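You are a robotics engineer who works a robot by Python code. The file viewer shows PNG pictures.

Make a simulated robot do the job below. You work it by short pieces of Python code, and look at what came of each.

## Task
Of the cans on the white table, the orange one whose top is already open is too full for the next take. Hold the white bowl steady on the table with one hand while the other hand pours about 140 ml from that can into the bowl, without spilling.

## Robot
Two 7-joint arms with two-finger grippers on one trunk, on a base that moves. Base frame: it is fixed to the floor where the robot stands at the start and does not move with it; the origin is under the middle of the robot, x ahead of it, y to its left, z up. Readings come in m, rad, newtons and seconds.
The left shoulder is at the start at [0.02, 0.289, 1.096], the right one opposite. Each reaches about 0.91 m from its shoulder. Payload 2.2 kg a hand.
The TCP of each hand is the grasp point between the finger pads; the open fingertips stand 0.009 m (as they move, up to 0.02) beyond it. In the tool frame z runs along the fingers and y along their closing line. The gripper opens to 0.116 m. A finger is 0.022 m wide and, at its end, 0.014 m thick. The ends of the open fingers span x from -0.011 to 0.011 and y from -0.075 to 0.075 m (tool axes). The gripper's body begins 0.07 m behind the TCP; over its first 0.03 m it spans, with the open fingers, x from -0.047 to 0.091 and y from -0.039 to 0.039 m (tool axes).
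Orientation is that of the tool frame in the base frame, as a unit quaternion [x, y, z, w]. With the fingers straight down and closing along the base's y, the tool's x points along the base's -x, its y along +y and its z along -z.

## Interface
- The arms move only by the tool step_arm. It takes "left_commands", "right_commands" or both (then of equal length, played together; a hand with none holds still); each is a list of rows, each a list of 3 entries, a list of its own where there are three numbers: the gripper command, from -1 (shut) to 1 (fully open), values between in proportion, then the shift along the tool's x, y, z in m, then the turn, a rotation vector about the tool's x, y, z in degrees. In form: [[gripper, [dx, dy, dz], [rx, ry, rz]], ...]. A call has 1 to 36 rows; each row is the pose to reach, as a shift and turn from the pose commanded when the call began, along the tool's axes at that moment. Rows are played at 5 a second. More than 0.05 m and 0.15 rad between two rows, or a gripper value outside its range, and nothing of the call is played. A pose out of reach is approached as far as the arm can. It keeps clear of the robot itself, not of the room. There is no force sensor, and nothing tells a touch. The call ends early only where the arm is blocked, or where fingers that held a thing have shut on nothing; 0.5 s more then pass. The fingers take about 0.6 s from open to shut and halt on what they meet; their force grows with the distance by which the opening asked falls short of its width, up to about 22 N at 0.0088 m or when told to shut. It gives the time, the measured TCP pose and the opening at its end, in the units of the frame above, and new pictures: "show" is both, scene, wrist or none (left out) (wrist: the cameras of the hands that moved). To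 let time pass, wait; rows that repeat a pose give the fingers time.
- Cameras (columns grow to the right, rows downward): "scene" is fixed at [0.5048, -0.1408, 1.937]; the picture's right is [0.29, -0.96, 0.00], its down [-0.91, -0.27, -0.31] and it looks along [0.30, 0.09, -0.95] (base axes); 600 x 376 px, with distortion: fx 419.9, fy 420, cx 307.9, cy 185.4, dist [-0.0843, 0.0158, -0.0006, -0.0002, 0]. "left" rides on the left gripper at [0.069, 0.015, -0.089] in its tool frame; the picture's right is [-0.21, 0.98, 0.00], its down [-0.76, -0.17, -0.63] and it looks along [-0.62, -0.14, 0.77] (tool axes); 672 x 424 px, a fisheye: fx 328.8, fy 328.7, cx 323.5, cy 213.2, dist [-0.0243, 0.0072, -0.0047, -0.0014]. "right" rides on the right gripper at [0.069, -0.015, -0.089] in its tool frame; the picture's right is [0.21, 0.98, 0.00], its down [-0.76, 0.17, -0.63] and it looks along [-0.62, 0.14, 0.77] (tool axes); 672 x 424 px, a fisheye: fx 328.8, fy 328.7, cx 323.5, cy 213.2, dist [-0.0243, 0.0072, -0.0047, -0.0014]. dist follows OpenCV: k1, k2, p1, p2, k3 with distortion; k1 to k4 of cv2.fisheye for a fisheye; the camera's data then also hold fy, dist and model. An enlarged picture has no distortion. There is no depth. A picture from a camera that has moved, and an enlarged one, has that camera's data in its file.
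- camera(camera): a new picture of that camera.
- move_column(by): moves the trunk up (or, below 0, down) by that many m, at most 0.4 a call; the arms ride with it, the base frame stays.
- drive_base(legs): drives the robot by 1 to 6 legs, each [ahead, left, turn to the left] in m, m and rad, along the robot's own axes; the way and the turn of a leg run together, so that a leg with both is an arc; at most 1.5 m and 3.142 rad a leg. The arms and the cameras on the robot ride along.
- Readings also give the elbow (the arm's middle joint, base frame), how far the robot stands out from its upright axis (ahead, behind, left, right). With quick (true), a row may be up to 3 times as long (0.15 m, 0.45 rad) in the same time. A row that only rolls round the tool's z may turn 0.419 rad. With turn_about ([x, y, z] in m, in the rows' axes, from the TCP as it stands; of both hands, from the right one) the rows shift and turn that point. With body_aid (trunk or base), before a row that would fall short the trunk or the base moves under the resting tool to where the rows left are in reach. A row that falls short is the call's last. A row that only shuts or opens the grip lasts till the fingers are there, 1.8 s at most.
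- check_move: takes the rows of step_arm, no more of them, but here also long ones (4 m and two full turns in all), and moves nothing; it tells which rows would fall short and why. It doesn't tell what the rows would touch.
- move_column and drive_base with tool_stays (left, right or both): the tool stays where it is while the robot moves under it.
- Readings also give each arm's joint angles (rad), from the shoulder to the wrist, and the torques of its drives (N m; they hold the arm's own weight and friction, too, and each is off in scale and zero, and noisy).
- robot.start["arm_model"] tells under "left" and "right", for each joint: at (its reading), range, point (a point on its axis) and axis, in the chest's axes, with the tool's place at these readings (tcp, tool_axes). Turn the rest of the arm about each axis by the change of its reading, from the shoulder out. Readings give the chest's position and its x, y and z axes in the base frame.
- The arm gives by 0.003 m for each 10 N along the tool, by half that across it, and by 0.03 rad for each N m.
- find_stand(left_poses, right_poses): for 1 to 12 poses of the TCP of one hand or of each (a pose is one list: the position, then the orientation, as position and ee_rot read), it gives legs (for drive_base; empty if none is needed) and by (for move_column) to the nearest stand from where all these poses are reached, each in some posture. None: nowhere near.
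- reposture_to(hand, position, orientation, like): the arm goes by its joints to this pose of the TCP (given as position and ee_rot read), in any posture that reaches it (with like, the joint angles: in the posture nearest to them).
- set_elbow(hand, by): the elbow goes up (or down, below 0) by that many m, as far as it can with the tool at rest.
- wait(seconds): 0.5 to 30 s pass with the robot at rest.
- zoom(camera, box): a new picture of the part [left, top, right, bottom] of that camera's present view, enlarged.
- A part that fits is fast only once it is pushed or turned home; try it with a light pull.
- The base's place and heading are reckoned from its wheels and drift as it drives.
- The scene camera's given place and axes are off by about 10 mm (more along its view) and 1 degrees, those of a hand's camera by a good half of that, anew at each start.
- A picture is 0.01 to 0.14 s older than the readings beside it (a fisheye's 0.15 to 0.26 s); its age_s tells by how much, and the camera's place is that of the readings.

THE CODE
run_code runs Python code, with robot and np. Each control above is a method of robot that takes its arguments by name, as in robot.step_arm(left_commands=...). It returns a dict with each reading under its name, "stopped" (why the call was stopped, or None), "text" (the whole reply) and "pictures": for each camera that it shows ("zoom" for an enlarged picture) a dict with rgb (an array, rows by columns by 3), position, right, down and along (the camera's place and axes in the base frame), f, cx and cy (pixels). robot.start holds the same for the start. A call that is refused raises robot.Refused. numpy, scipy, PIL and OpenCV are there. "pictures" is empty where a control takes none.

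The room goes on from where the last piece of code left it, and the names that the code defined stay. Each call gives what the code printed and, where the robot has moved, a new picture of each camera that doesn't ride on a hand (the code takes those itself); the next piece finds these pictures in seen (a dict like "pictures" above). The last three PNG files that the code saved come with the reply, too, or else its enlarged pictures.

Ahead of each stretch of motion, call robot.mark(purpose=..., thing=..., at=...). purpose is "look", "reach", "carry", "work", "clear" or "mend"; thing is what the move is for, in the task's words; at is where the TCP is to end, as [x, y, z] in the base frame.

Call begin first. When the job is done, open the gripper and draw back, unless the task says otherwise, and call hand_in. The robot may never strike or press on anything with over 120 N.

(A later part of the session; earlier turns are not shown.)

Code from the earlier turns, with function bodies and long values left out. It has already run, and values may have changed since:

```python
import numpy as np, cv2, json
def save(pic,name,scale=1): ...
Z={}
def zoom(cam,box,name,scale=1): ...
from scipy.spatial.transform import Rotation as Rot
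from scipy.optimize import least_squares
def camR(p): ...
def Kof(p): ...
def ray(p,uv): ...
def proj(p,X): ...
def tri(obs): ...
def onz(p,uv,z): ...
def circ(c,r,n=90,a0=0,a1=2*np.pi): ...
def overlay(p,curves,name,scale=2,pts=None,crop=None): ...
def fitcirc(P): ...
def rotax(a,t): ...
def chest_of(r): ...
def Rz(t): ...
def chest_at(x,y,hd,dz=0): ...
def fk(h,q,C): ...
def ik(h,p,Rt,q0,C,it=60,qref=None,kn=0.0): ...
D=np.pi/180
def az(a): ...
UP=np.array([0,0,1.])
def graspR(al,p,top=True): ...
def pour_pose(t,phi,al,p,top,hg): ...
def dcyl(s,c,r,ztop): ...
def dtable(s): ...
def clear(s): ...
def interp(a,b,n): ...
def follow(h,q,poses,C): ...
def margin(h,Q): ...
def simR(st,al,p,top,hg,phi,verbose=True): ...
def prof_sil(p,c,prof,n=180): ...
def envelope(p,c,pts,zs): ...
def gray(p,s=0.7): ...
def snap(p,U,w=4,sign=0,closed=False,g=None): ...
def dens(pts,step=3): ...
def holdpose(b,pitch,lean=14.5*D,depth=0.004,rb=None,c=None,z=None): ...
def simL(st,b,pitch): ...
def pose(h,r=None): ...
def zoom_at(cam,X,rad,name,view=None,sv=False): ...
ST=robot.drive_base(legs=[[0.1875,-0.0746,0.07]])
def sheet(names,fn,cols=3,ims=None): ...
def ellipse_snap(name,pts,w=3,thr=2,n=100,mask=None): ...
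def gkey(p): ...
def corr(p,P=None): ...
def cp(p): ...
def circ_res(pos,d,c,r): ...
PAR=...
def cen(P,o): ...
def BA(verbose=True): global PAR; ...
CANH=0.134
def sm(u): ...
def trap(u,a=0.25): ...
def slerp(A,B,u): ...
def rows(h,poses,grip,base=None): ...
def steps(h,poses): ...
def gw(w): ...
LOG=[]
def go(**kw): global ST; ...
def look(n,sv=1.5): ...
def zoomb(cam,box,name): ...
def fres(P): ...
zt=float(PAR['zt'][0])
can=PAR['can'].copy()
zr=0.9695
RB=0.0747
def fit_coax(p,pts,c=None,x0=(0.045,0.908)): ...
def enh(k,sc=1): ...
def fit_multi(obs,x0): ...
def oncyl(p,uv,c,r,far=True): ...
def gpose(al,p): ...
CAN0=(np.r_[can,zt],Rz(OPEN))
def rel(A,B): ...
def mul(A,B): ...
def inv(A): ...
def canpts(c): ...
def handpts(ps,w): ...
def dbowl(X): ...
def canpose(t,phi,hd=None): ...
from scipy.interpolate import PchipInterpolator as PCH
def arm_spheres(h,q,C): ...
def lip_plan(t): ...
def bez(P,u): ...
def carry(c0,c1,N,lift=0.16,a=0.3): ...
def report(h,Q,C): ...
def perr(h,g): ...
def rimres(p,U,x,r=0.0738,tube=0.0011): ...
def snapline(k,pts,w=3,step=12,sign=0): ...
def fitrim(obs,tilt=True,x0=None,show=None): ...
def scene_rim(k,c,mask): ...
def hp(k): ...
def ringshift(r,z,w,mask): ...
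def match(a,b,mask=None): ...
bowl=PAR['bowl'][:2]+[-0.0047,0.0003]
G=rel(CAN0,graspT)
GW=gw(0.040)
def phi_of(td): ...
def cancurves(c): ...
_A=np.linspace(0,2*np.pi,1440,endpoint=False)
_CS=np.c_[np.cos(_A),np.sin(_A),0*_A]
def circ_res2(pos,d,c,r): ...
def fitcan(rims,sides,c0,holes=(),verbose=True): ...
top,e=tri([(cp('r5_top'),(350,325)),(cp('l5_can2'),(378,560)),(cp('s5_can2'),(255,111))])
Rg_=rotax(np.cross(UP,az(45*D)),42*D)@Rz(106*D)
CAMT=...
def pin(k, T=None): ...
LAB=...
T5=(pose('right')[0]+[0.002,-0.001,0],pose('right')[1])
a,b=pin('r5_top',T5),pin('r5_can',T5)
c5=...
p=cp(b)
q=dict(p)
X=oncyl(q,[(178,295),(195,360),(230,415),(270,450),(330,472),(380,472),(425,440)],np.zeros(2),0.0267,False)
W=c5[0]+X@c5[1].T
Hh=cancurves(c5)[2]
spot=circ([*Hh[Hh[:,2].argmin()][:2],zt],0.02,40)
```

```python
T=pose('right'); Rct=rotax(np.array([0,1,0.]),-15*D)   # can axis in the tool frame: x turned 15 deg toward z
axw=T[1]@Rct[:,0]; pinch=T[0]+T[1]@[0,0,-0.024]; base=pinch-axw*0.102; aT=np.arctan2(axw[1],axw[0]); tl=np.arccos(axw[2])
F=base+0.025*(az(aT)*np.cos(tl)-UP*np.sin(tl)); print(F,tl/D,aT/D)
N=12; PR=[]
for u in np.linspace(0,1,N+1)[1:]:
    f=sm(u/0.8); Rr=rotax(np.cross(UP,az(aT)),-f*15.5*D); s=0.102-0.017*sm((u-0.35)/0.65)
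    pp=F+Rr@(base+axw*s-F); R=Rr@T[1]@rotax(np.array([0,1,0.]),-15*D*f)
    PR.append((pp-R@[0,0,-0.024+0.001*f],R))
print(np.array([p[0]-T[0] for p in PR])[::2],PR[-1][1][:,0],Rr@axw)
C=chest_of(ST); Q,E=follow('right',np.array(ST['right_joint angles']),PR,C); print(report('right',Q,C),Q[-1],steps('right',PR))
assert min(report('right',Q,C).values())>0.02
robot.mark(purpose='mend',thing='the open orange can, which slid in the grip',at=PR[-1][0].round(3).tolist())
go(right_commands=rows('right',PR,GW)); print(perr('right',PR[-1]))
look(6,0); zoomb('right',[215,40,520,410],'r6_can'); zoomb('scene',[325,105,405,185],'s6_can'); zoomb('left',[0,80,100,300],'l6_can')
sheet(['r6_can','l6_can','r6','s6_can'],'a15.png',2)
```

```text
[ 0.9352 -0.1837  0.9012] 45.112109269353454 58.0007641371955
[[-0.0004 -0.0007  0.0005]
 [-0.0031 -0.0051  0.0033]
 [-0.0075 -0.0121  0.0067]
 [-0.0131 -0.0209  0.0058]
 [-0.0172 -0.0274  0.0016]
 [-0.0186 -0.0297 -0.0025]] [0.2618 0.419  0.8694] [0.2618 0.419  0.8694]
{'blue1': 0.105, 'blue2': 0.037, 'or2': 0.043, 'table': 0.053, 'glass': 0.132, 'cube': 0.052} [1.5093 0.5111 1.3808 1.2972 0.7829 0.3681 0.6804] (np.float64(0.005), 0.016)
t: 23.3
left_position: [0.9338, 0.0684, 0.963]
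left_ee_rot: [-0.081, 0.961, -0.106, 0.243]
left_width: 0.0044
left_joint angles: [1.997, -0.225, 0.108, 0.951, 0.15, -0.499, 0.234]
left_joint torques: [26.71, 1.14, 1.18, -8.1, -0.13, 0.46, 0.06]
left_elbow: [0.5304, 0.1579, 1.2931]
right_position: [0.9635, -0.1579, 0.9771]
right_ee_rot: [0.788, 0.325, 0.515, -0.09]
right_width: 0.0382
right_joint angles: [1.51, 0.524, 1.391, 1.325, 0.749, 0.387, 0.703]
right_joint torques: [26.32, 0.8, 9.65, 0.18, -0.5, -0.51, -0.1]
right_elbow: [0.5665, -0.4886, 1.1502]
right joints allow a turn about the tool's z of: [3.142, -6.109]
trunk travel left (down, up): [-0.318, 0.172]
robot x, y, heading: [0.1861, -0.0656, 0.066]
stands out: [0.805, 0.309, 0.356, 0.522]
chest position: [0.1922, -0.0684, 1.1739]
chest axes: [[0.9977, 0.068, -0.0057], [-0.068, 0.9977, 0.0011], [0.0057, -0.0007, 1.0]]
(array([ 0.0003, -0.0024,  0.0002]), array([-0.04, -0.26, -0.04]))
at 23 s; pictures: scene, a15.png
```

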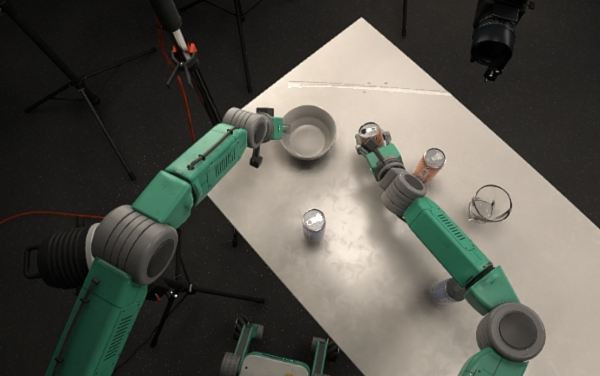

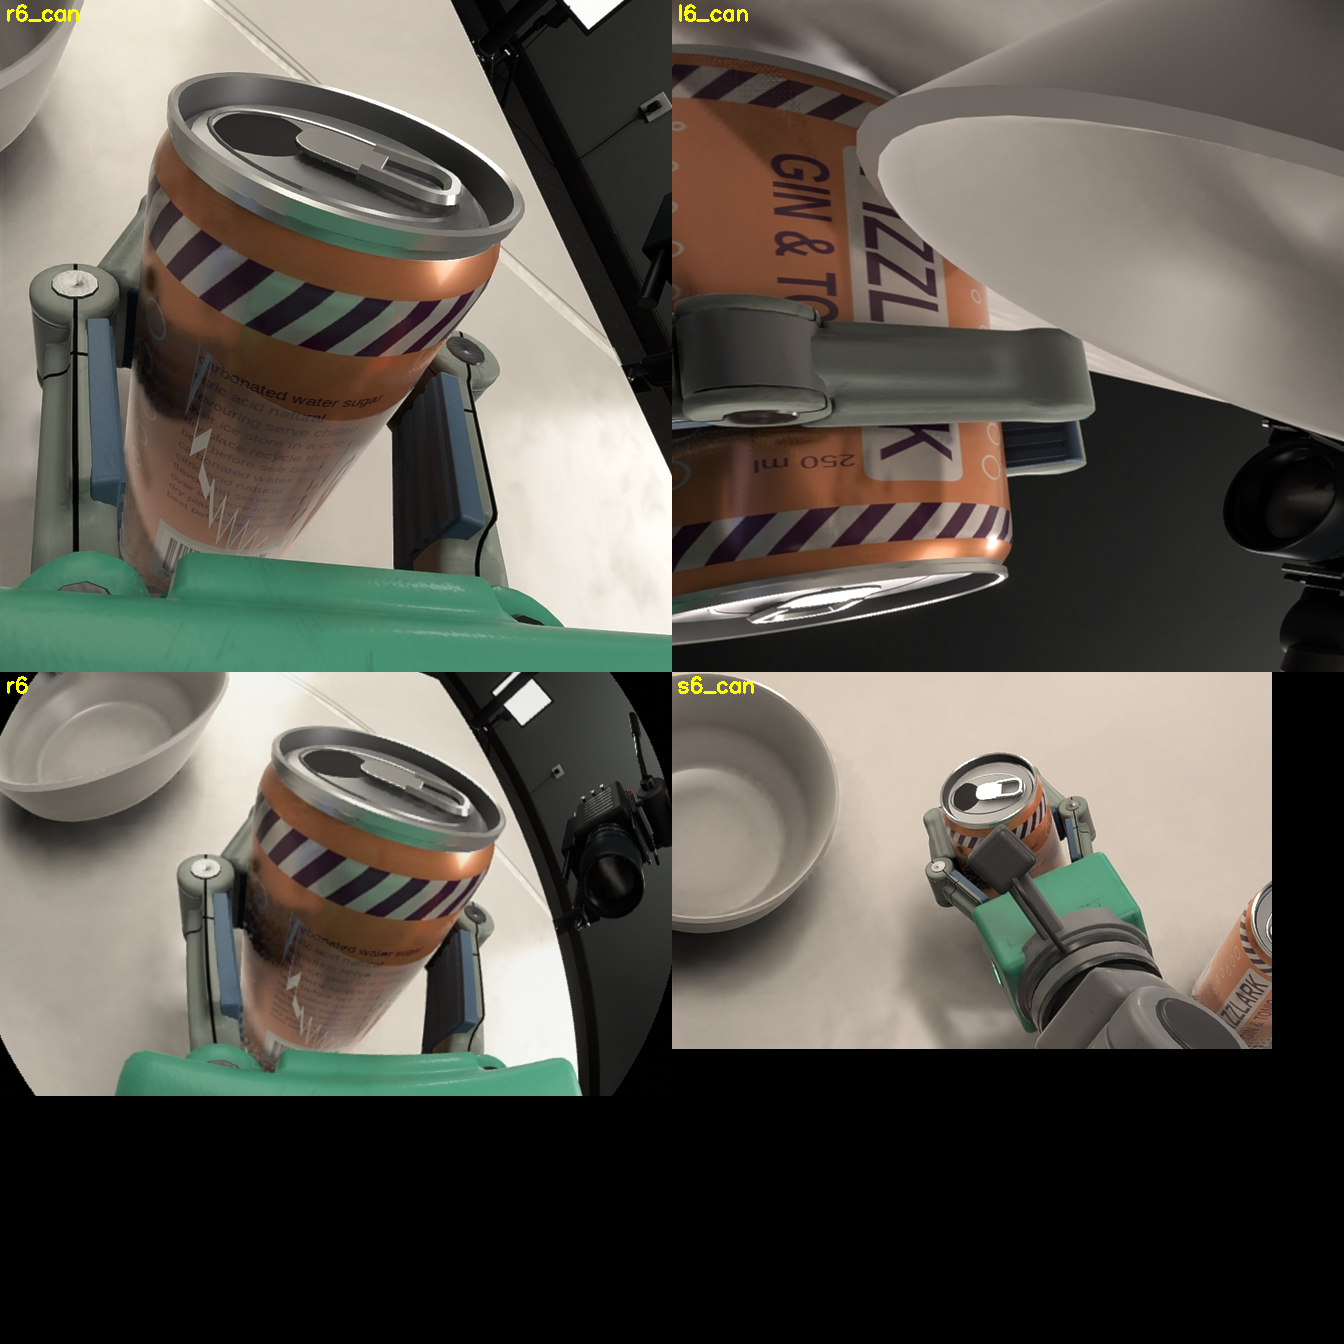

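```python
robot.mark(purpose='mend',thing='the open orange can, which slid in the grip',at=pose('right')[0].round(3).tolist())
z3=[0,0,0]
go(right_commands=[[gw(w),z3,z3] for w in(0.0365,0.033,0.029,0.025,0.02)]+[[-1,z3,z3]])
look(7,0); zoomb('right',[215,40,520,410],'r7_can'); zoomb('scene',[325,105,405,185],'s7_can'); zoomb('left',[0,80,100,300],'l7_can')
sheet(['r7_can','l7_can','r7','s7_can'],'a16.png',2)
```

```text
t: 25.3
left_position: [0.9339, 0.0683, 0.9631]
left_ee_rot: [-0.081, 0.961, -0.106, 0.243]
left_width: 0.0044
left_joint angles: [1.997, -0.225, 0.108, 0.953, 0.15, -0.499, 0.234]
left_joint torques: [26.54, 1.33, 1.45, -7.33, -0.13, 0.62, 0.08]
left_elbow: [0.5252, 0.1598, 1.2917]
right_position: [0.9636, -0.1578, 0.9774]
right_ee_rot: [0.788, 0.323, 0.516, -0.091]
right_width: 0.0357
right_joint angles: [1.508, 0.525, 1.395, 1.326, 0.747, 0.386, 0.707]
right_joint torques: [28.41, 0.12, 10.67, 0.35, -0.54, -0.82, -0.15]
right_elbow: [0.5653, -0.4861, 1.1501]
right joints allow a turn about the tool's z of: [3.142, -6.109]
trunk travel left (down, up): [-0.318, 0.172]
robot x, y, heading: [0.1861, -0.0656, 0.066]
stands out: [0.8, 0.309, 0.356, 0.523]
chest position: [0.1926, -0.0687, 1.1739]
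chest axes: [[0.9977, 0.068, -0.006], [-0.068, 0.9977, 0.0013], [0.0061, -0.0009, 1.0]]
at 25 s; pictures: scene, a16.png
```

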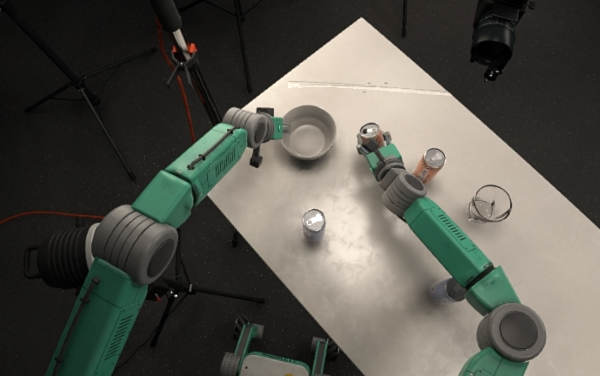

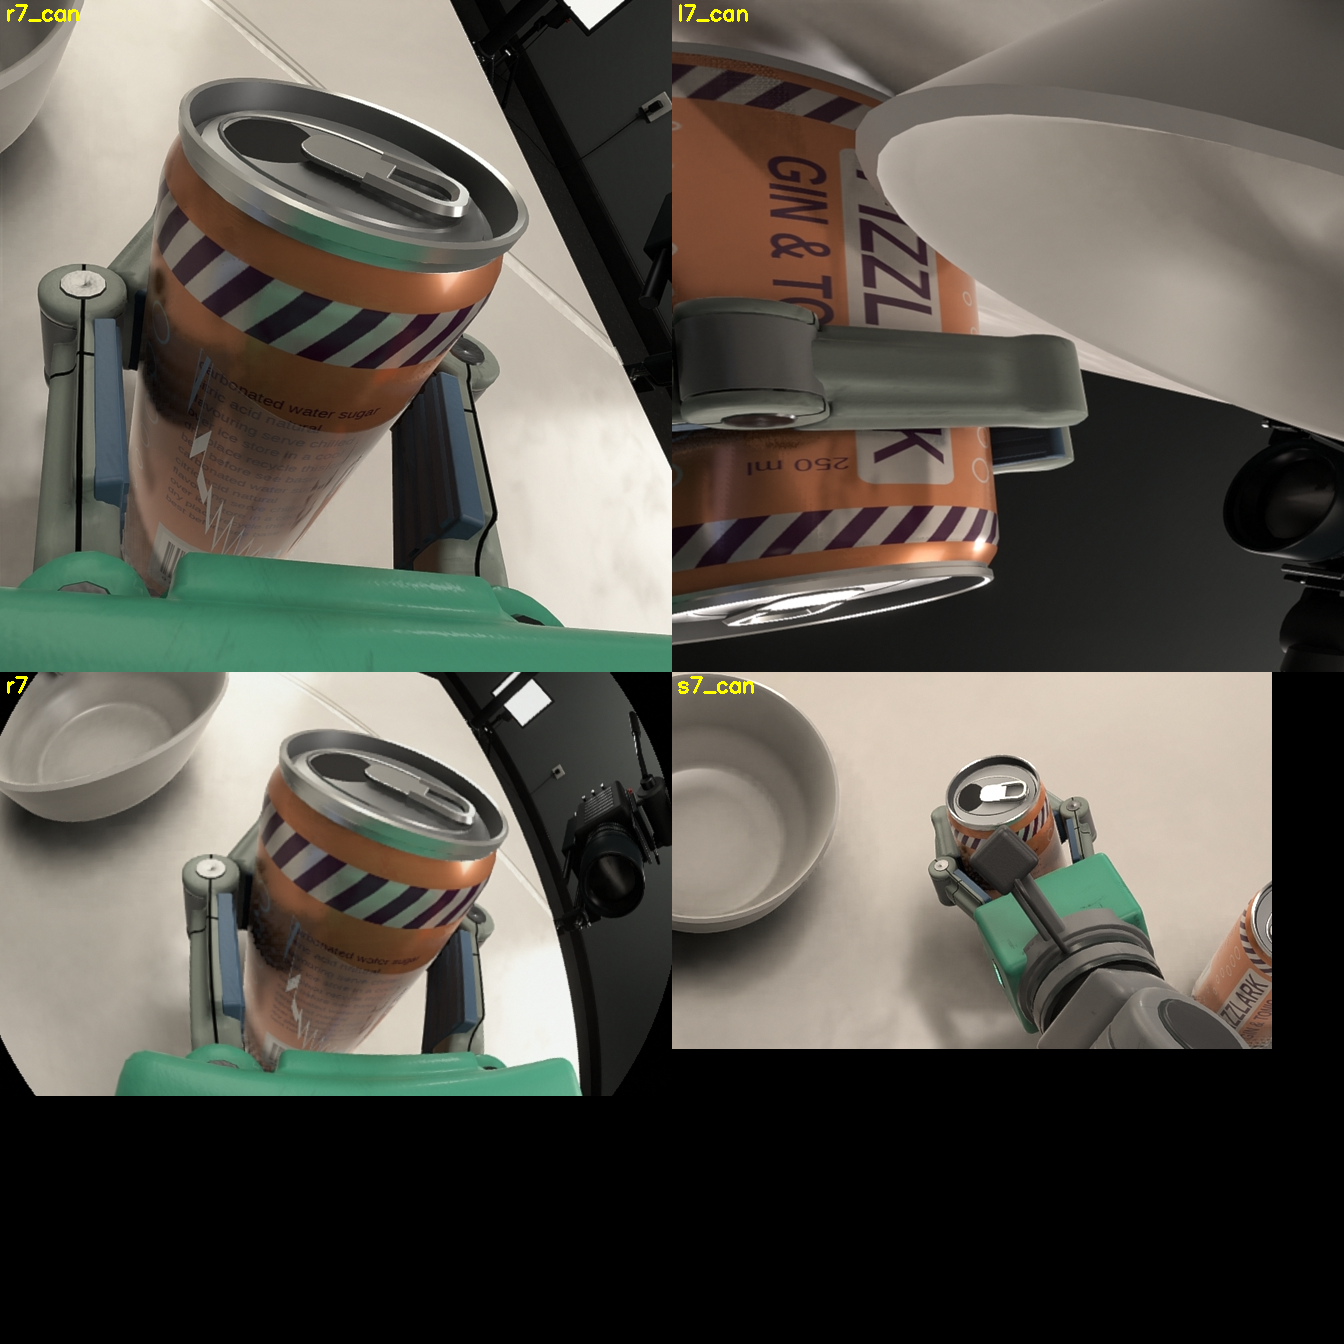

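```python
T=pose('right'); print('caps pred',proj(cp('s7_can'),np.array([T[0]+T[1]@[0.0127,s*0.0376,-0.0265] for s in(-1,1)])))
zoomb('right',[265,45,520,200],'r7_top'); zoomb('scene',[350,115,395,160],'s7_top'); zoomb('left',[0,70,60,300],'l7_b')
sheet(['r7_top','s7_top'],'a17.png',2)
```

```text
caps pred [[268.3161 196.9089]
 [401.4014 136.358 ]]
at 25 s; pictures: a17.png
```

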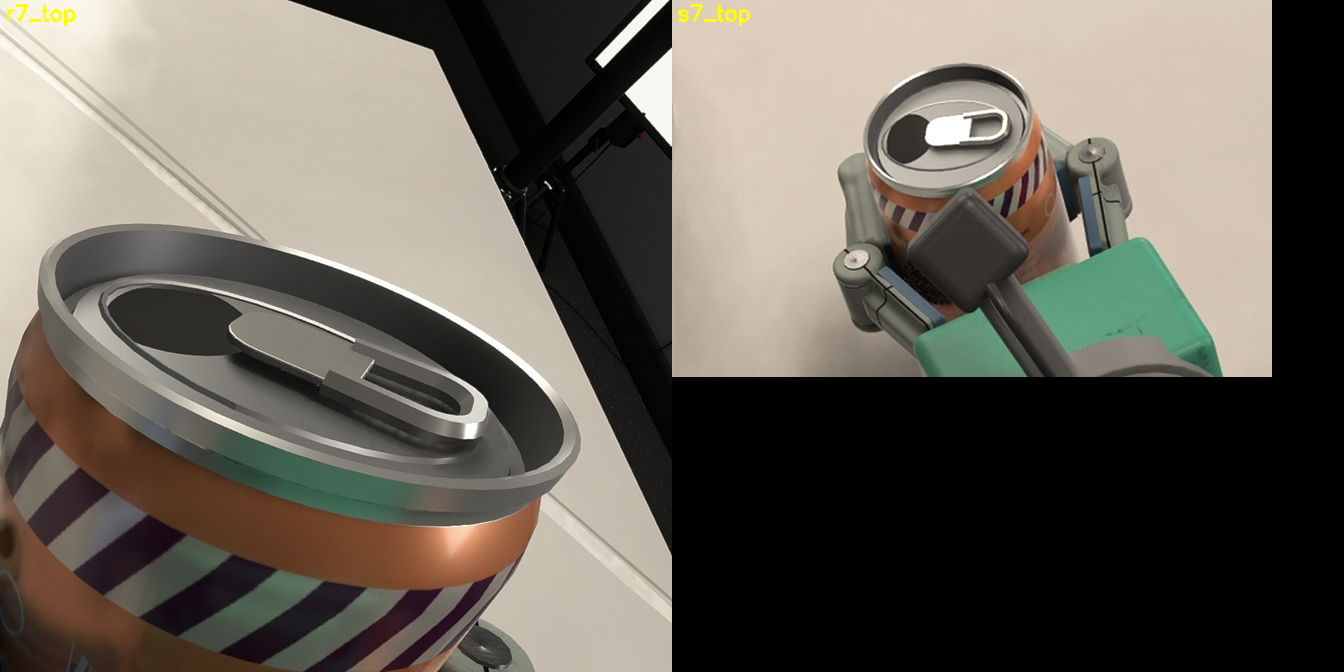

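```python
p=cp('r2_can')
def lidpt(uv,z): return rel(CAN0,(onz(p,uv,zt+z),np.eye(3)))[0]
TABS=dict(n1=lidpt((375,394),0.132),n2=lidpt((405,357),0.132)); print(TABS)
T7=(pose('right')[0]+[0.002,0,0],pose('right')[1]); a,b=pin('r7_top',T7),pin('r7_can',T7)
Rg_=T7[1]@np.array([[0,0,1],[-0.91,-0.415,0],[0.415,-0.91,0]]); Rg_=Rot.from_matrix(Rg_).as_matrix()
c7=fitcan([(a,[(38,280),(55,243),(130,223),(250,238),(400,288),(520,365),(580,440)]),('s7_top',[(191,140),(205,100),(245,72),(295,63),(340,78),(360,110)])],[(b,[(157,225),(135,380),(122,540),(440,370),(370,460),(305,545)]),('l7_can',[(303,300),(322,470)])],(T7[0]+T7[1]@[-0.085,0,-0.024],Rg_),
 holes=[(b,(199,366),LAB['c']),(b,(378,410),LAB['r']),(a,(175,320),[0.0121,0,0.1295]),('s7_top',(236,138),[0.0121,0,0.1295]),('s7_top',(337,123),[-0.0185,0,0.132]),(a,(484,415),[-0.0185,0,0.132])])
CIT=rel(T7,c7); print('in tool',CIT)
p=cp(b); q=dict(p); q['position']=c7[1].T@(p['position']-c7[0])
for k in('right','down','along'): q[k]=c7[1].T@p[k]
X=oncyl(q,[(203,355),(225,395),(265,420),(320,433),(370,428)],np.zeros(2),0.0267,False); W=c7[0]+X@c7[1].T
print('level on axis',(W[:,2]-c7[0][2])/c7[1][2,2])
sheet([b,'s7_top'],'a18.png',2,[overlay(cp(k),cancurves(c7),None,1) for k in[b,'s7_top']])
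```

```text
{'n1': array([-0.0064,  0.0037,  0.132 ]), 'n2': array([-0.0065, -0.0032,  0.132 ])}
res [-1.1 -0.1  0.6  0.6  0.2 -0.7 -0.4 -0.7  0.3  0.  -0.6 -1.3 -0.4 -1.5 -0.2 -0.6 -0.2 -0.5 -0.7 -0.8 -0.8 -0.1 -0.3 -0.1  0.3 -0.2  0.3  0.2 -0.3
  0.1  0.1 -0.2  0.1  0.2  0.4  0.1  0.3  0.1  0.6] 
base [ 0.9259 -0.2058  0.9124] top [ 0.9573 -0.1507  1.0305] axis [0.2337 0.4108 0.8813] tilt 28.2 toward 60.4 xdir [-0.2102  0.9063 -0.3667]
in tool (array([-0.0869,  0.0009, -0.0235]), array([[ 0.0021, -0.0269,  0.9996],
       [-0.8985, -0.4388, -0.0099],
       [ 0.4389, -0.8982, -0.0251]]))
level on axis [0.1174 0.1148 0.1156 0.1172 0.1183]
at 25 s; pictures: a18.png
```

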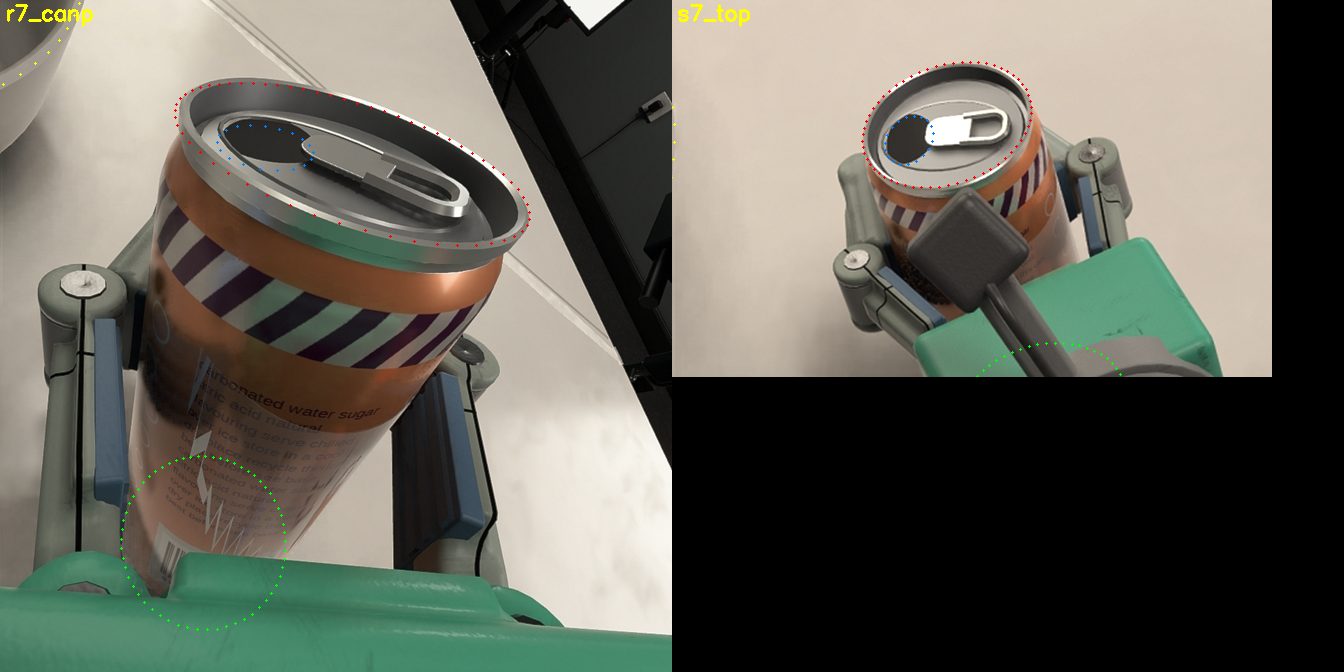

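```python
CIT=(np.array([-0.087,0.0003,-0.0237]),slerp(CIT[1],Rot.from_matrix(np.array([[0,0,1],[-0.899,-0.438,0],[0.438,-0.899,0]])).as_matrix(),0.4)); G=inv(CIT)
def handpts(ps,w=None,side=-1,real=True):
    p,R=ps; prof=np.array([(0.019,.017),(0.026,.02),(0.033,.019),(0.036,.006),(0.039,-.005),(0.043,-.016),(0.047,-.023),(0.048,-.029),(0.042,-.05)])
    L=[(x,s*y,z) for x in(-.013,-.006,0,.006,.013) for s in(-1,1) for y,z in prof]
    L+=[(x,y,z) for x in np.linspace(-.047,.028 if real else .091,7) for y in(-.039,-.02,0,.02,.039) for z in(-.07,-.085,-.1,-.125)]
    L+=[(x,side*0.015+y,z) for x in(.058,.075,.092) for y in(-.017,0,.017) for z in(-.078,-.095,-.115)]
    return np.c_[p+np.array(L)@R.T,np.zeros(len(L))]
for t in (22,30,36,42,50,60,70,80,88):
    o=[]
    for d in (0.0,0.015,0.025,0.030,0.035,0.04,0.05,0.06):
        for h in np.arange(0.12,0.005,-0.002):
            c=canpose(t*D,108*D,(h,d)); X=np.r_[canpts(c),handpts(mul(c,G),real=False)[:,:3]]
            if dbowl(X)<0.007 or X[:,2].min()<zt+0.008: break
        o.append(round(float(h+0.002),3))
    print('  ',t,o)
```

```text
22 [0.072, 0.072, 0.088, 0.1, 0.112, 0.122, 0.122, 0.122]
   30 [0.058, 0.074, 0.07, 0.072, 0.08, 0.09, 0.106, 0.122]
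   36 [0.05, 0.07, 0.07, 0.068, 0.064, 0.072, 0.086, 0.1]
   42 [0.042, 0.06, 0.07, 0.07, 0.066, 0.062, 0.07, 0.082]
   50 [0.028, 0.052, 0.06, 0.064, 0.066, 0.064, 0.058, 0.064]
   60 [0.01, 0.042, 0.05, 0.052, 0.056, 0.058, 0.058, 0.052]
   70 [0.01, 0.018, 0.042, 0.044, 0.046, 0.048, 0.052, 0.048]
   80 [0.01, 0.014, 0.032, 0.038, 0.038, 0.04, 0.042, 0.044]
   88 [0.01, 0.012, 0.012, 0.03, 0.034, 0.034, 0.034, 0.034]
at 25 s; pictures: none, as the robot has not moved
```

```python
_t=[0,15,22,30,36,42,50,60,70,80,88,100]
_h=PCH(_t,[0.11,0.093,0.086,0.079,0.074,0.070,0.065,0.060,0.053,0.044,0.037,0.03])
_d=PCH(_t,[-0.03,0.0,0.015,0.030,0.037,0.043,0.047,0.047,0.046,0.044,0.042,0.04])
def phi_of(td): return np.interp(td,[20,80],[PH0,PH1])*D
C=chest_of(ST); qL=np.array(ST['left_joint angles']); SL=arm_spheres('left',qL,C)[:48]; HLp=handpts(pose('left'),side=1)
OFF=np.array([0.002,-0.0005,0.0])   # true minus read place of the right hand here
def tool_of(c): p,R=mul(c,G); return p-OFF,R
def can_now(): p,R=pose('right'); return mul((p+OFF,R),CIT)
def tobowl(c0,c1,N):
    g0,g1=tool_of(c0),tool_of(c1); out=[]
    for u in np.linspace(0,1,N+1)[1:]:
        f=trap(u,0.35); out.append((bez([g0[0],g0[0]+UP*0.04,g1[0]+np.array([0.005,-0.03,0.008]),g1[0]],f),slerp(g0[1],g1[1],sm((f-0.05)/0.95))))
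    return out
for PH0,PH1 in((100,106),(104,110),(108,112),(102,116)):
    P0=tobowl(can_now(),canpose(24*D,phi_of(24)),14); Q0,E0=follow('right',np.array(ST['right_joint angles']),P0,C)
    cs=[canpose(t*D,phi_of(t)) for t in np.arange(24,91,3)]; Q,E=follow('right',Q0[-1],[tool_of(c) for c in cs],C)
    hh=[np.linalg.norm(handpts(mul(c,G))[:,None,:3]-HLp[None,:,:3],axis=2).min() for c in cs]
    aa=[(np.linalg.norm(s[:,None,:3]-np.r_[SL,HLp][None,:,:3],axis=2)-s[:,None,3]-np.r_[SL,HLp][None,:,3]).min() for s in[np.r_[arm_spheres('right',q,C)[:48],handpts(mul(c,G))] for q,c in zip(Q,cs)]]
    print(PH0,PH1,E0.max().round(3),E.max().round(3),report('right',Q0,C),report('right',Q,C),'hands %.3f arms %.3f'%(min(hh),min(aa)),'bowl %.4f'%min(dbowl(np.r_[canpts(c),handpts(mul(c,G),real=False)[:,:3]]) for c in cs))
    print(np.c_[Q,[fk('right',q,C)[2][3] for q in Q],[fk('right',q,C)[2][5] for q in Q]][[0,7,15,20]].round(2))
```

```text
100 106 0.0 0.0 {'blue1': 0.074, 'blue2': -0.013, 'or2': 0.041, 'table': 0.054, 'glass': 0.131, 'cube': 0.051} {'blue1': 0.046, 'blue2': -0.013, 'or2': 0.096, 'table': 0.071, 'glass': 0.152, 'cube': 0.091} hands 0.042 arms 0.042 bowl 0.0081
[[ 1.3   0.37  1.71  1.19  0.21  0.31  0.77  0.57 -0.44  1.08  0.81 -0.2   1.06]
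 [ 1.51  0.31  1.39  1.17  0.39  0.4   0.58  0.59 -0.41  1.15  0.81 -0.17  1.08]
 [ 1.7   0.22  1.1   1.15  0.59  0.47  0.31  0.59 -0.38  1.21  0.81 -0.15  1.11]
 [ 1.77  0.14  0.97  1.13  0.67  0.53  0.15  0.59 -0.36  1.23  0.81 -0.13  1.11]]
104 110 0.0 0.0 {'blue1': 0.088, 'blue2': -0.005, 'or2': 0.041, 'table': 0.054, 'glass': 0.131, 'cube': 0.051} {'blue1': 0.057, 'blue2': -0.005, 'or2': 0.078, 'table': 0.071, 'glass': 0.146, 'cube': 0.085} hands 0.046 arms 0.046 bowl 0.0081
[[ 1.33  0.36  1.66  1.12  0.35  0.19  0.66  0.58 -0.43  1.09  0.82 -0.21  1.06]
 [ 1.54  0.3   1.34  1.12  0.46  0.28  0.53  0.59 -0.41  1.16  0.82 -0.18  1.08]
 [ 1.74  0.19  1.01  1.1   0.62  0.34  0.33  0.59 -0.37  1.22  0.82 -0.16  1.11]
 [ 1.81  0.11  0.86  1.09  0.68  0.4   0.21  0.59 -0.35  1.24  0.82 -0.14  1.11]]
108 112 0.0 0.0 {'blue1': 0.101, 'blue2': 0.007, 'or2': 0.041, 'table': 0.054, 'glass': 0.131, 'cube': 0.051} {'blue1': 0.064, 'blue2': 0.007, 'or2': 0.062, 'table': 0.071, 'glass': 0.141, 'cube': 0.08} hands 0.048 arms 0.048 bowl 0.0081
[[ 1.4   0.34  1.54  1.05  0.53  0.06  0.57  0.58 -0.42  1.11  0.84 -0.21  1.06]
 [ 1.57  0.28  1.28  1.07  0.54  0.18  0.49  0.59 -0.4   1.16  0.83 -0.18  1.08]
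 [ 1.76  0.18  0.96  1.07  0.63  0.26  0.35  0.59 -0.37  1.22  0.83 -0.16  1.11]
 [ 1.83  0.09  0.81  1.07  0.67  0.33  0.25  0.59 -0.34  1.25  0.82 -0.14  1.11]]
102 116 0.0 0.0 {'blue1': 0.083, 'blue2': -0.009, 'or2': 0.041, 'table': 0.054, 'glass': 0.131, 'cube': 0.051} {'blue1': 0.077, 'blue2': -0.009, 'or2': 0.085, 'table': 0.071, 'glass': 0.148, 'cube': 0.087} hands 0.052 arms 0.052 bowl 0.0081
[[ 1.32  0.36  1.68  1.15  0.29  0.24  0.7   0.57 -0.43  1.09  0.82 -0.2   1.06]
 [ 1.56  0.29  1.29  1.1   0.47  0.23  0.56  0.59 -0.41  1.16  0.83 -0.18  1.08]
 [ 1.77  0.15  0.9   1.04  0.62  0.19  0.4   0.59 -0.36  1.23  0.83 -0.16  1.11]
 [ 1.84  0.07  0.73  1.03  0.63  0.21  0.32  0.59 -0.34  1.25  0.83 -0.15  1.11]]
at 25 s; pictures: none, as the robot has not moved
```

```python
def swivel(h,q,C,by):
    x0,R0_,P,A=fk(h,q,C); z0=P[3][2]; q=q.copy()
    for i in range(400):
        x,R,P,A=fk(h,q,C)
        if (P[3][2]-z0)*np.sign(by)>=abs(by): break
        J=np.r_[np.cross(A,x-P).T,A.T]; n=np.linalg.svd(J)[2][-1]; dz=np.cross(A[:3],P[3]-P[:3])[:,2]@n[:3]
        if abs(dz)<1e-3: break
        q,_=ik(h,x0,R0_,q+0.02*n*np.sign(dz*by),C)
    return q
def follow2(h,q,poses,C,sub=3):
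    Q=[];E=[];a=fk(h,q,C)[:2]
    for b in poses:
        for s in interp(a,b,sub): q,e=ik(h,*s,q,C,it=15)
        a=b;Q.append(q);E.append(e)
    return np.array(Q),np.array(E)
for by in (0.08,0.11,0.14):
  q1=swivel('right',np.array(ST['right_joint angles']),C,by); print('by',by,q1,fk('right',q1,C)[2][3])
  for PH0,PH1 in((98,100),(104,106)):
    P0=tobowl(can_now(),canpose(24*D,phi_of(24)),14); Q0,E0=follow2('right',q1,P0,C,2)
    cs=[canpose(t*D,phi_of(t)) for t in np.arange(24,91,3)]; Q,E=follow2('right',Q0[-1],[tool_of(c) for c in cs],C,2)
    print(PH0,PH1,E0.max().round(3),E.max().round(3),min(report('right',Q0,C).items(),key=lambda x:x[1]),min(report('right',Q,C).items(),key=lambda x:x[1]),'maxstep',np.abs(np.diff(np.r_[Q0,Q],axis=0)).max().round(2))
    print(np.c_[Q,[fk('right',q,C)[2][3] for q in Q]][[0,7,15,20]].round(2))
```

```text
by 0.08 [1.7856 0.4117 0.8941 1.326  0.2682 0.229  1.5781] [ 0.5756 -0.456   1.2275]
98 100 0.0 0.0 ('or2', 0.041) ('blue2', 0.045) maxstep 0.09
[[ 1.55  0.35  1.25  1.23 -0.18  0.38  1.56  0.59 -0.43  1.16]
 [ 1.78  0.19  0.89  1.21  0.14  0.42  1.34  0.59 -0.38  1.23]
 [ 1.97 -0.04  0.52  1.19  0.48  0.4   1.1   0.57 -0.3   1.29]
 [ 2.03 -0.21  0.29  1.17  0.7   0.37  0.94  0.55 -0.25  1.3 ]]
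104 106 0.0 0.0 ('blue2', 0.026) ('blue2', 0.026) maxstep 0.09
[[ 1.48  0.35  1.38  1.13 -0.21  0.19  1.47  0.58 -0.43  1.14]
 [ 1.74  0.21  0.94  1.14  0.01  0.27  1.36  0.59 -0.38  1.21]
 [ 1.94 -0.01  0.52  1.14  0.27  0.28  1.22  0.57 -0.31  1.28]
 [ 2.01 -0.19  0.27  1.13  0.42  0.28  1.14  0.56 -0.26  1.3 ]]
by 0.11 [ 1.88    0.3248  0.6912  1.3259 -0.1611  0.2215  2.183 ] [ 0.5763 -0.4299  1.2574]
98 100 0.0 0.018 ('or2', 0.041) ('blue1', 0.052) maxstep 0.19
[[ 1.75  0.24  0.85  1.23 -0.38  0.45  2.13  0.59 -0.4   1.22]
 [ 1.92  0.03  0.54  1.21 -0.08  0.41  1.92  0.58 -0.33  1.27]
 [ 2.04 -0.24  0.19  1.19  0.2   0.32  1.75  0.55 -0.24  1.31]
 [ 2.06 -0.38 -0.01  1.17  0.44  0.25  1.53  0.53 -0.2   1.3 ]]
104 106 0.0 0.016 ('or2', 0.041) ('blue1', 0.056) maxstep 0.09
[[ 1.62  0.31  1.1   1.13 -0.61  0.26  2.1   0.59 -0.42  1.18]
 [ 1.85  0.11  0.68  1.14 -0.31  0.3   1.94  0.59 -0.35  1.25]
 [ 2.   -0.15  0.28  1.14 -0.07  0.27  1.81  0.56 -0.27  1.3 ]
 [ 2.03 -0.34  0.04  1.13  0.07  0.24  1.75  0.54 -0.21  1.3 ]]
by 0.14 [ 1.9703  0.1884  0.4468  1.3257 -0.5864  0.2884  2.8393] [ 0.5742 -0.3876  1.2875]
98 100 0.0 0.021 ('or2', 0.041) ('blue1', 0.041) maxstep 0.2
[[ 1.92  0.01  0.4   1.23 -0.46  0.58  2.71  0.58 -0.32  1.27]
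 [ 2.   -0.18  0.2   1.21 -0.27  0.46  2.5   0.56 -0.26  1.29]
 [ 2.06 -0.38 -0.05  1.19 -0.09  0.31  2.28  0.53 -0.2   1.3 ]
 [ 2.06 -0.38 -0.02  1.17  0.42  0.25  1.55  0.53 -0.2   1.3 ]]
104 106 0.0 0.028 ('or2', 0.041) ('blue1', 0.053) maxstep 0.17
[[ 1.83  0.12  0.57  1.13 -0.78  0.46  2.78  0.59 -0.36  1.24]
 [ 1.94 -0.07  0.34  1.14 -0.54  0.39  2.53  0.57 -0.3   1.28]
 [ 2.03 -0.29  0.05  1.14 -0.36  0.3   2.36  0.55 -0.23  1.3 ]
 [ 2.03 -0.38 -0.08  1.13 -0.13  0.24  2.08  0.54 -0.2   1.3 ]]
at 25 s; pictures: none, as the robot has not moved
```

```python
T=pose('right'); PR=[(T[0]+UP*0.015*sm(u),T[1]) for u in(0.25,0.5,0.75,1)]
PH0,PH1=99,104
robot.mark(purpose='carry',thing='the open orange can',at=tool_of(canpose(24*D,phi_of(24)))[0].round(3).tolist())
ST=robot.step_arm(right_commands=rows('right',PR,-1)); LOG.append(ST); print(ST['stopped'],ST['right_width'],ST['right_position'],ST['right_joint torques'])
zoomb('right',[215,40,520,410],'r8_can')
def slip(a,b):
    m=np.zeros((672,672),np.uint8); cv2.fillPoly(m,[np.array([(200,110),(480,200),(450,330),(370,420),(190,400),(170,230)])],255)
    p,q=match(a,b,m); return np.median(q-p,0),np.percentile(np.linalg.norm(q-p,axis=1),80)
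s1=slip('r7_can','r8_can'); print('slip px',s1)
if ST['stopped'] is None and s1[1]<4:
    ST=robot.set_elbow(hand='right',by=0.09); LOG.append(ST); print(ST['text'])
zoomb('right',[215,40,520,410],'r9_can'); print('slip px',slip('r8_can','r9_can'))
sheet(['r8_can','r9_can'],'a19.png',2)
```

```text
None 0.0357 [0.9637, -0.1586, 0.9933] [27.94, 0.6, 10.85, 0.02, -0.64, -0.93, -0.14]
slip px (array([-0.059 , -0.0767], dtype=float32), np.float32(0.4606865))
t: 28.2
left_position: [0.934, 0.0683, 0.9631]
left_ee_rot: [-0.081, 0.961, -0.106, 0.243]
left_width: 0.0044
left_joint angles: [1.997, -0.225, 0.108, 0.953, 0.15, -0.499, 0.234]
left_joint torques: [26.75, 0.95, 1.41, -7.16, -0.09, 0.43, 0.08]
left_elbow: [0.5252, 0.1598, 1.2917]
right_position: [0.9644, -0.156, 0.9926]
right_ee_rot: [0.789, 0.325, 0.514, -0.089]
right_width: 0.0357
right_joint angles: [1.848, 0.387, 0.826, 1.337, 0.246, 0.213, 1.669]
right_joint torques: [27.3, -0.67, 8.71, -4.76, -0.26, 0.54, -0.17]
right_elbow: [0.5727, -0.4493, 1.2507]
trunk travel left (down, up): [-0.318, 0.172]
robot x, y, heading: [0.1861, -0.0656, 0.066]
stands out: [0.8, 0.309, 0.356, 0.491]
chest position: [0.1926, -0.0686, 1.1743]
chest axes: [[0.9977, 0.068, -0.006], [-0.068, 0.9977, 0.0013], [0.0061, -0.0009, 1.0]]
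slip px (array([ 0.054, -0.212], dtype=float32), np.float32(0.9419681))
at 28 s; pictures: scene, a19.png
```

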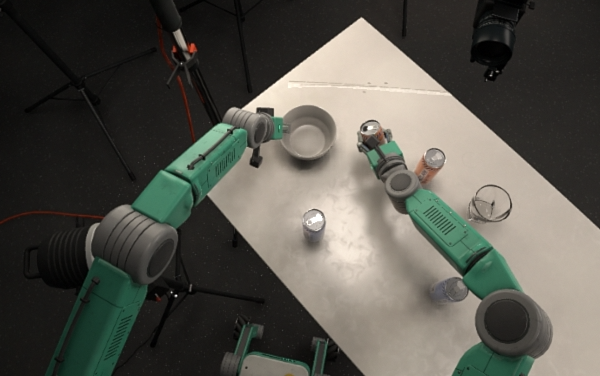

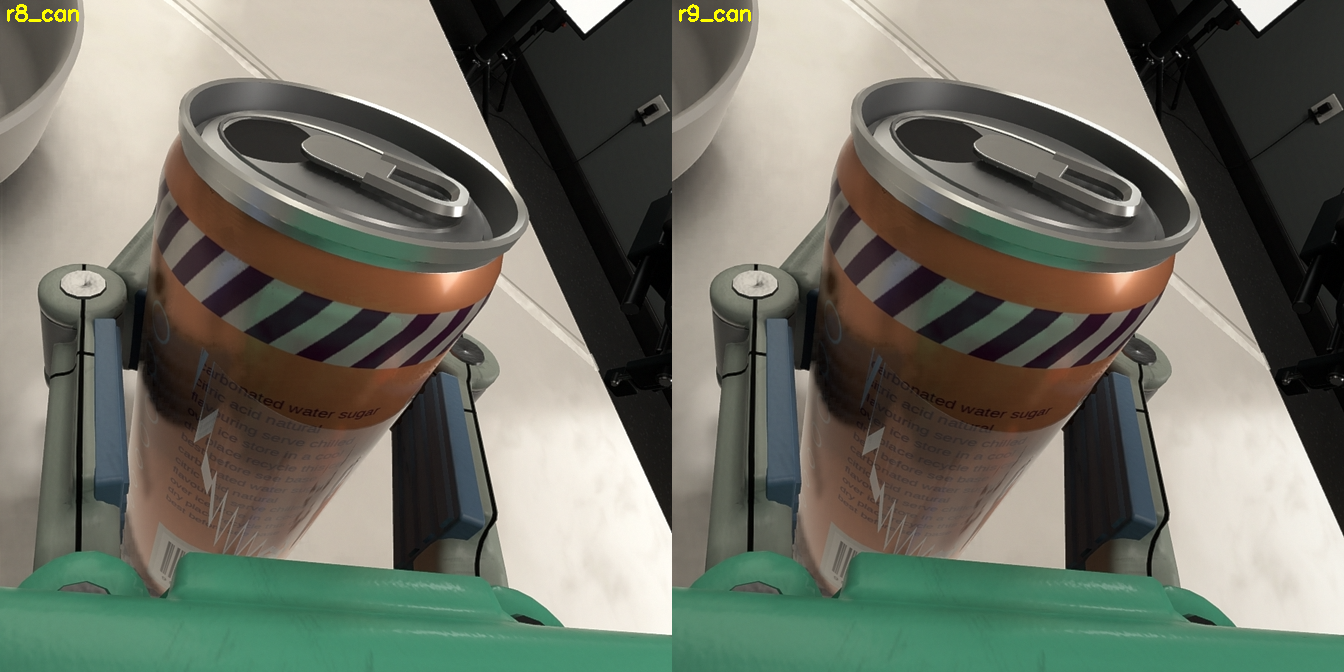

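```python
def tobowl(c0,c1,N):
    g0,g1=tool_of(c0),tool_of(c1); out=[]
    for u in np.linspace(0,1,N+1)[1:]:
        f=trap(u,0.35); out.append((bez([g0[0],g0[0]+UP*0.02,g1[0]+np.array([0.005,-0.03,0.006]),g1[0]],f),slerp(g0[1],g1[1],f)))
    return out
C=chest_of(ST); c1=canpose(25*D,phi_of(25)); P0=tobowl(can_now(),c1,13); Q0,E0=follow2('right',np.array(ST['right_joint angles']),P0,C,2)
cs=[canpose(t*D,phi_of(t)) for t in np.arange(25,92,3)]; Q,E=follow2('right',Q0[-1],[tool_of(c) for c in cs],C,2)
db=[round(dbowl(np.r_[canpts(mul((p+OFF,R),CIT)),handpts((p+OFF,R),real=False)[:,:3]]),3) for p,R in P0]
print(report('right',Q0,C),report('right',Q,C),E.max(),Q[-1],min(db),steps('right',P0))
assert min(report('right',Q0,C).values())>0.03 and min(db)>0.007
robot.mark(purpose='carry',thing='the open orange can',at=P0[-1][0].round(3).tolist())
go(right_commands=rows('right',P0,-1)); CMD=P0[-1]; print(perr('right',CMD))
look(10,0); zoomb('right',[215,40,520,410],'r10_can'); print('slip px',slip('r8_can','r10_can'))
zoomb('scene',[278,95,368,165],'s10_all'); zoomb('left',[0,100,180,380],'l10_can')
sheet(['l10','r10','s10_all','l10_can'],'a20.png',2,[overlay(cp(k),cancurves(c1),None,1) for k in['l10','r10','s10_all','l10_can']])
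```

```text
{'blue1': 0.076, 'blue2': 0.051, 'or2': 0.043, 'table': 0.069, 'glass': 0.149, 'cube': 0.066} {'blue1': 0.057, 'blue2': 0.051, 'or2': 0.096, 'table': 0.071, 'glass': 0.169, 'cube': 0.083} 0.00019870620598703116 [ 2.0371 -0.3272  0.1023  1.1341  0.5772  0.2696  1.1178] 0.014 (np.float64(0.012), 0.038)
t: 31.3
left_position: [0.9339, 0.0683, 0.9631]
left_ee_rot: [-0.081, 0.961, -0.106, 0.243]
left_width: 0.0044
left_joint angles: [1.997, -0.227, 0.106, 0.953, 0.15, -0.497, 0.236]
left_joint torques: [26.35, 1.11, 1.28, -8.02, -0.03, 0.61, 0.03]
left_elbow: [0.5252, 0.1598, 1.2917]
right_position: [0.9756, -0.0836, 1.0159]
right_ee_rot: [0.685, 0.36, 0.631, -0.06]
right_width: 0.0357
right_joint angles: [1.6, 0.351, 1.175, 1.244, -0.239, 0.374, 1.67]
right_joint torques: [29.05, -0.03, 10.03, -1.99, -0.6, 0.88, -0.14]
right_elbow: [0.5838, -0.4306, 1.1734]
right joints allow a turn about the tool's z of: [3.316, -3.491]
trunk travel left (down, up): [-0.318, 0.172]
robot x, y, heading: [0.1861, -0.0656, 0.066]
stands out: [0.815, 0.309, 0.356, 0.471]
chest position: [0.1932, -0.0693, 1.1744]
chest axes: [[0.9977, 0.068, -0.0061], [-0.068, 0.9977, 0.001], [0.0061, -0.0006, 1.0]]
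(array([-0.0012, -0.002 ,  0.0002]), array([ 0.2 , -0.01,  0.19]))
slip px (array([ 1.6793, -0.3225], dtype=float32), np.float32(60.76731))
at 31 s; pictures: scene, a20.png
```

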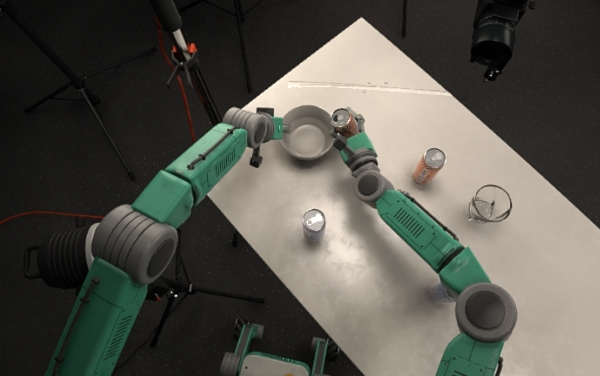

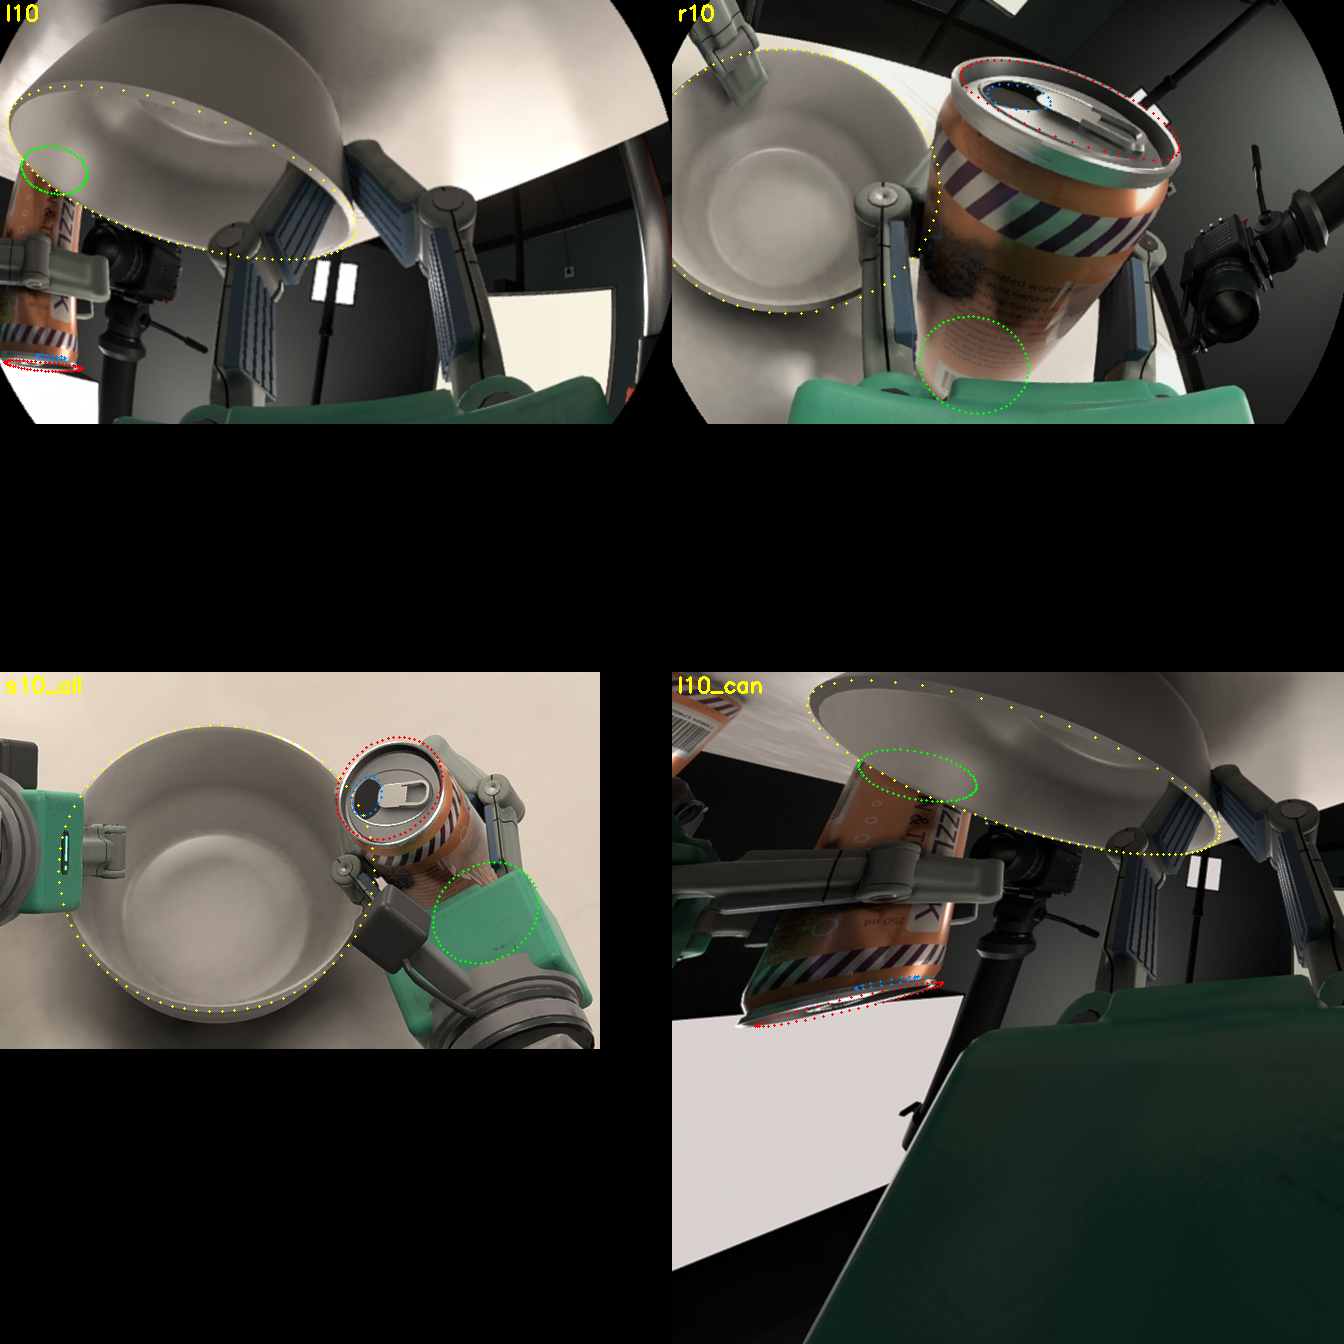

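```python
zoomb('right',[10,110,200,300],'r10_bowl'); zoomb('scene',[330,120,420,215],'s10_tab'); zoomb('left',[70,70,270,190],'l10_in'); zoomb('scene',[278,100,338,162],'s10_bowl')
a,b=[gray(Z[k],0.5).astype(np.uint8) for k in('r8_can','r10_can')]
sheet(['r10_can','r10_bowl','l10_in','s10_tab'],'a21.png',2,[np.dstack([a,b,b]),Z['r10_bowl']['rgb'],Z['l10_in']['rgb'],Z['s10_tab']['rgb']])
# capacity of the can at a tilt
def canvol(t,lip=(0.019,0.1295),r=0.026,z0=0.003,z1=0.1295):
    x=np.linspace(-r,r,801); w=2*np.sqrt(np.maximum(r*r-x*x,0)); h=np.clip(lip[1]+(x-lip[0])*np.tan(min(t,89.9)*D),z0,z1)-z0; return np.sum(w*h)*(x[1]-x[0])*1e6
V0=np.pi*0.026**2*(0.1158-0.003)*1e6; print(V0)
for t in(35,40,45,50,55,60,65,70,73,76,78,80,82,84): print(t,round(V0-canvol(t)),round(V0-canvol(t,(0.0245,0.134),z1=0.134)),round(V0-canvol(t,(0.019,0.134),z1=0.134)),round(V0-canvol(t,(0.012,0.1295))))
```

```text
239.55523629565175
35 0 -2 -10 -9
40 5 5 -4 -5
45 12 13 2 -1
50 20 23 10 4
55 29 36 20 11
60 42 51 32 20
65 58 73 49 31
70 83 104 74 48
73 103 127 94 63
76 125 151 117 82
78 140 166 133 96
80 154 181 149 111
82 169 195 164 125
84 182 209 179 140
at 31 s; pictures: a21.png
```

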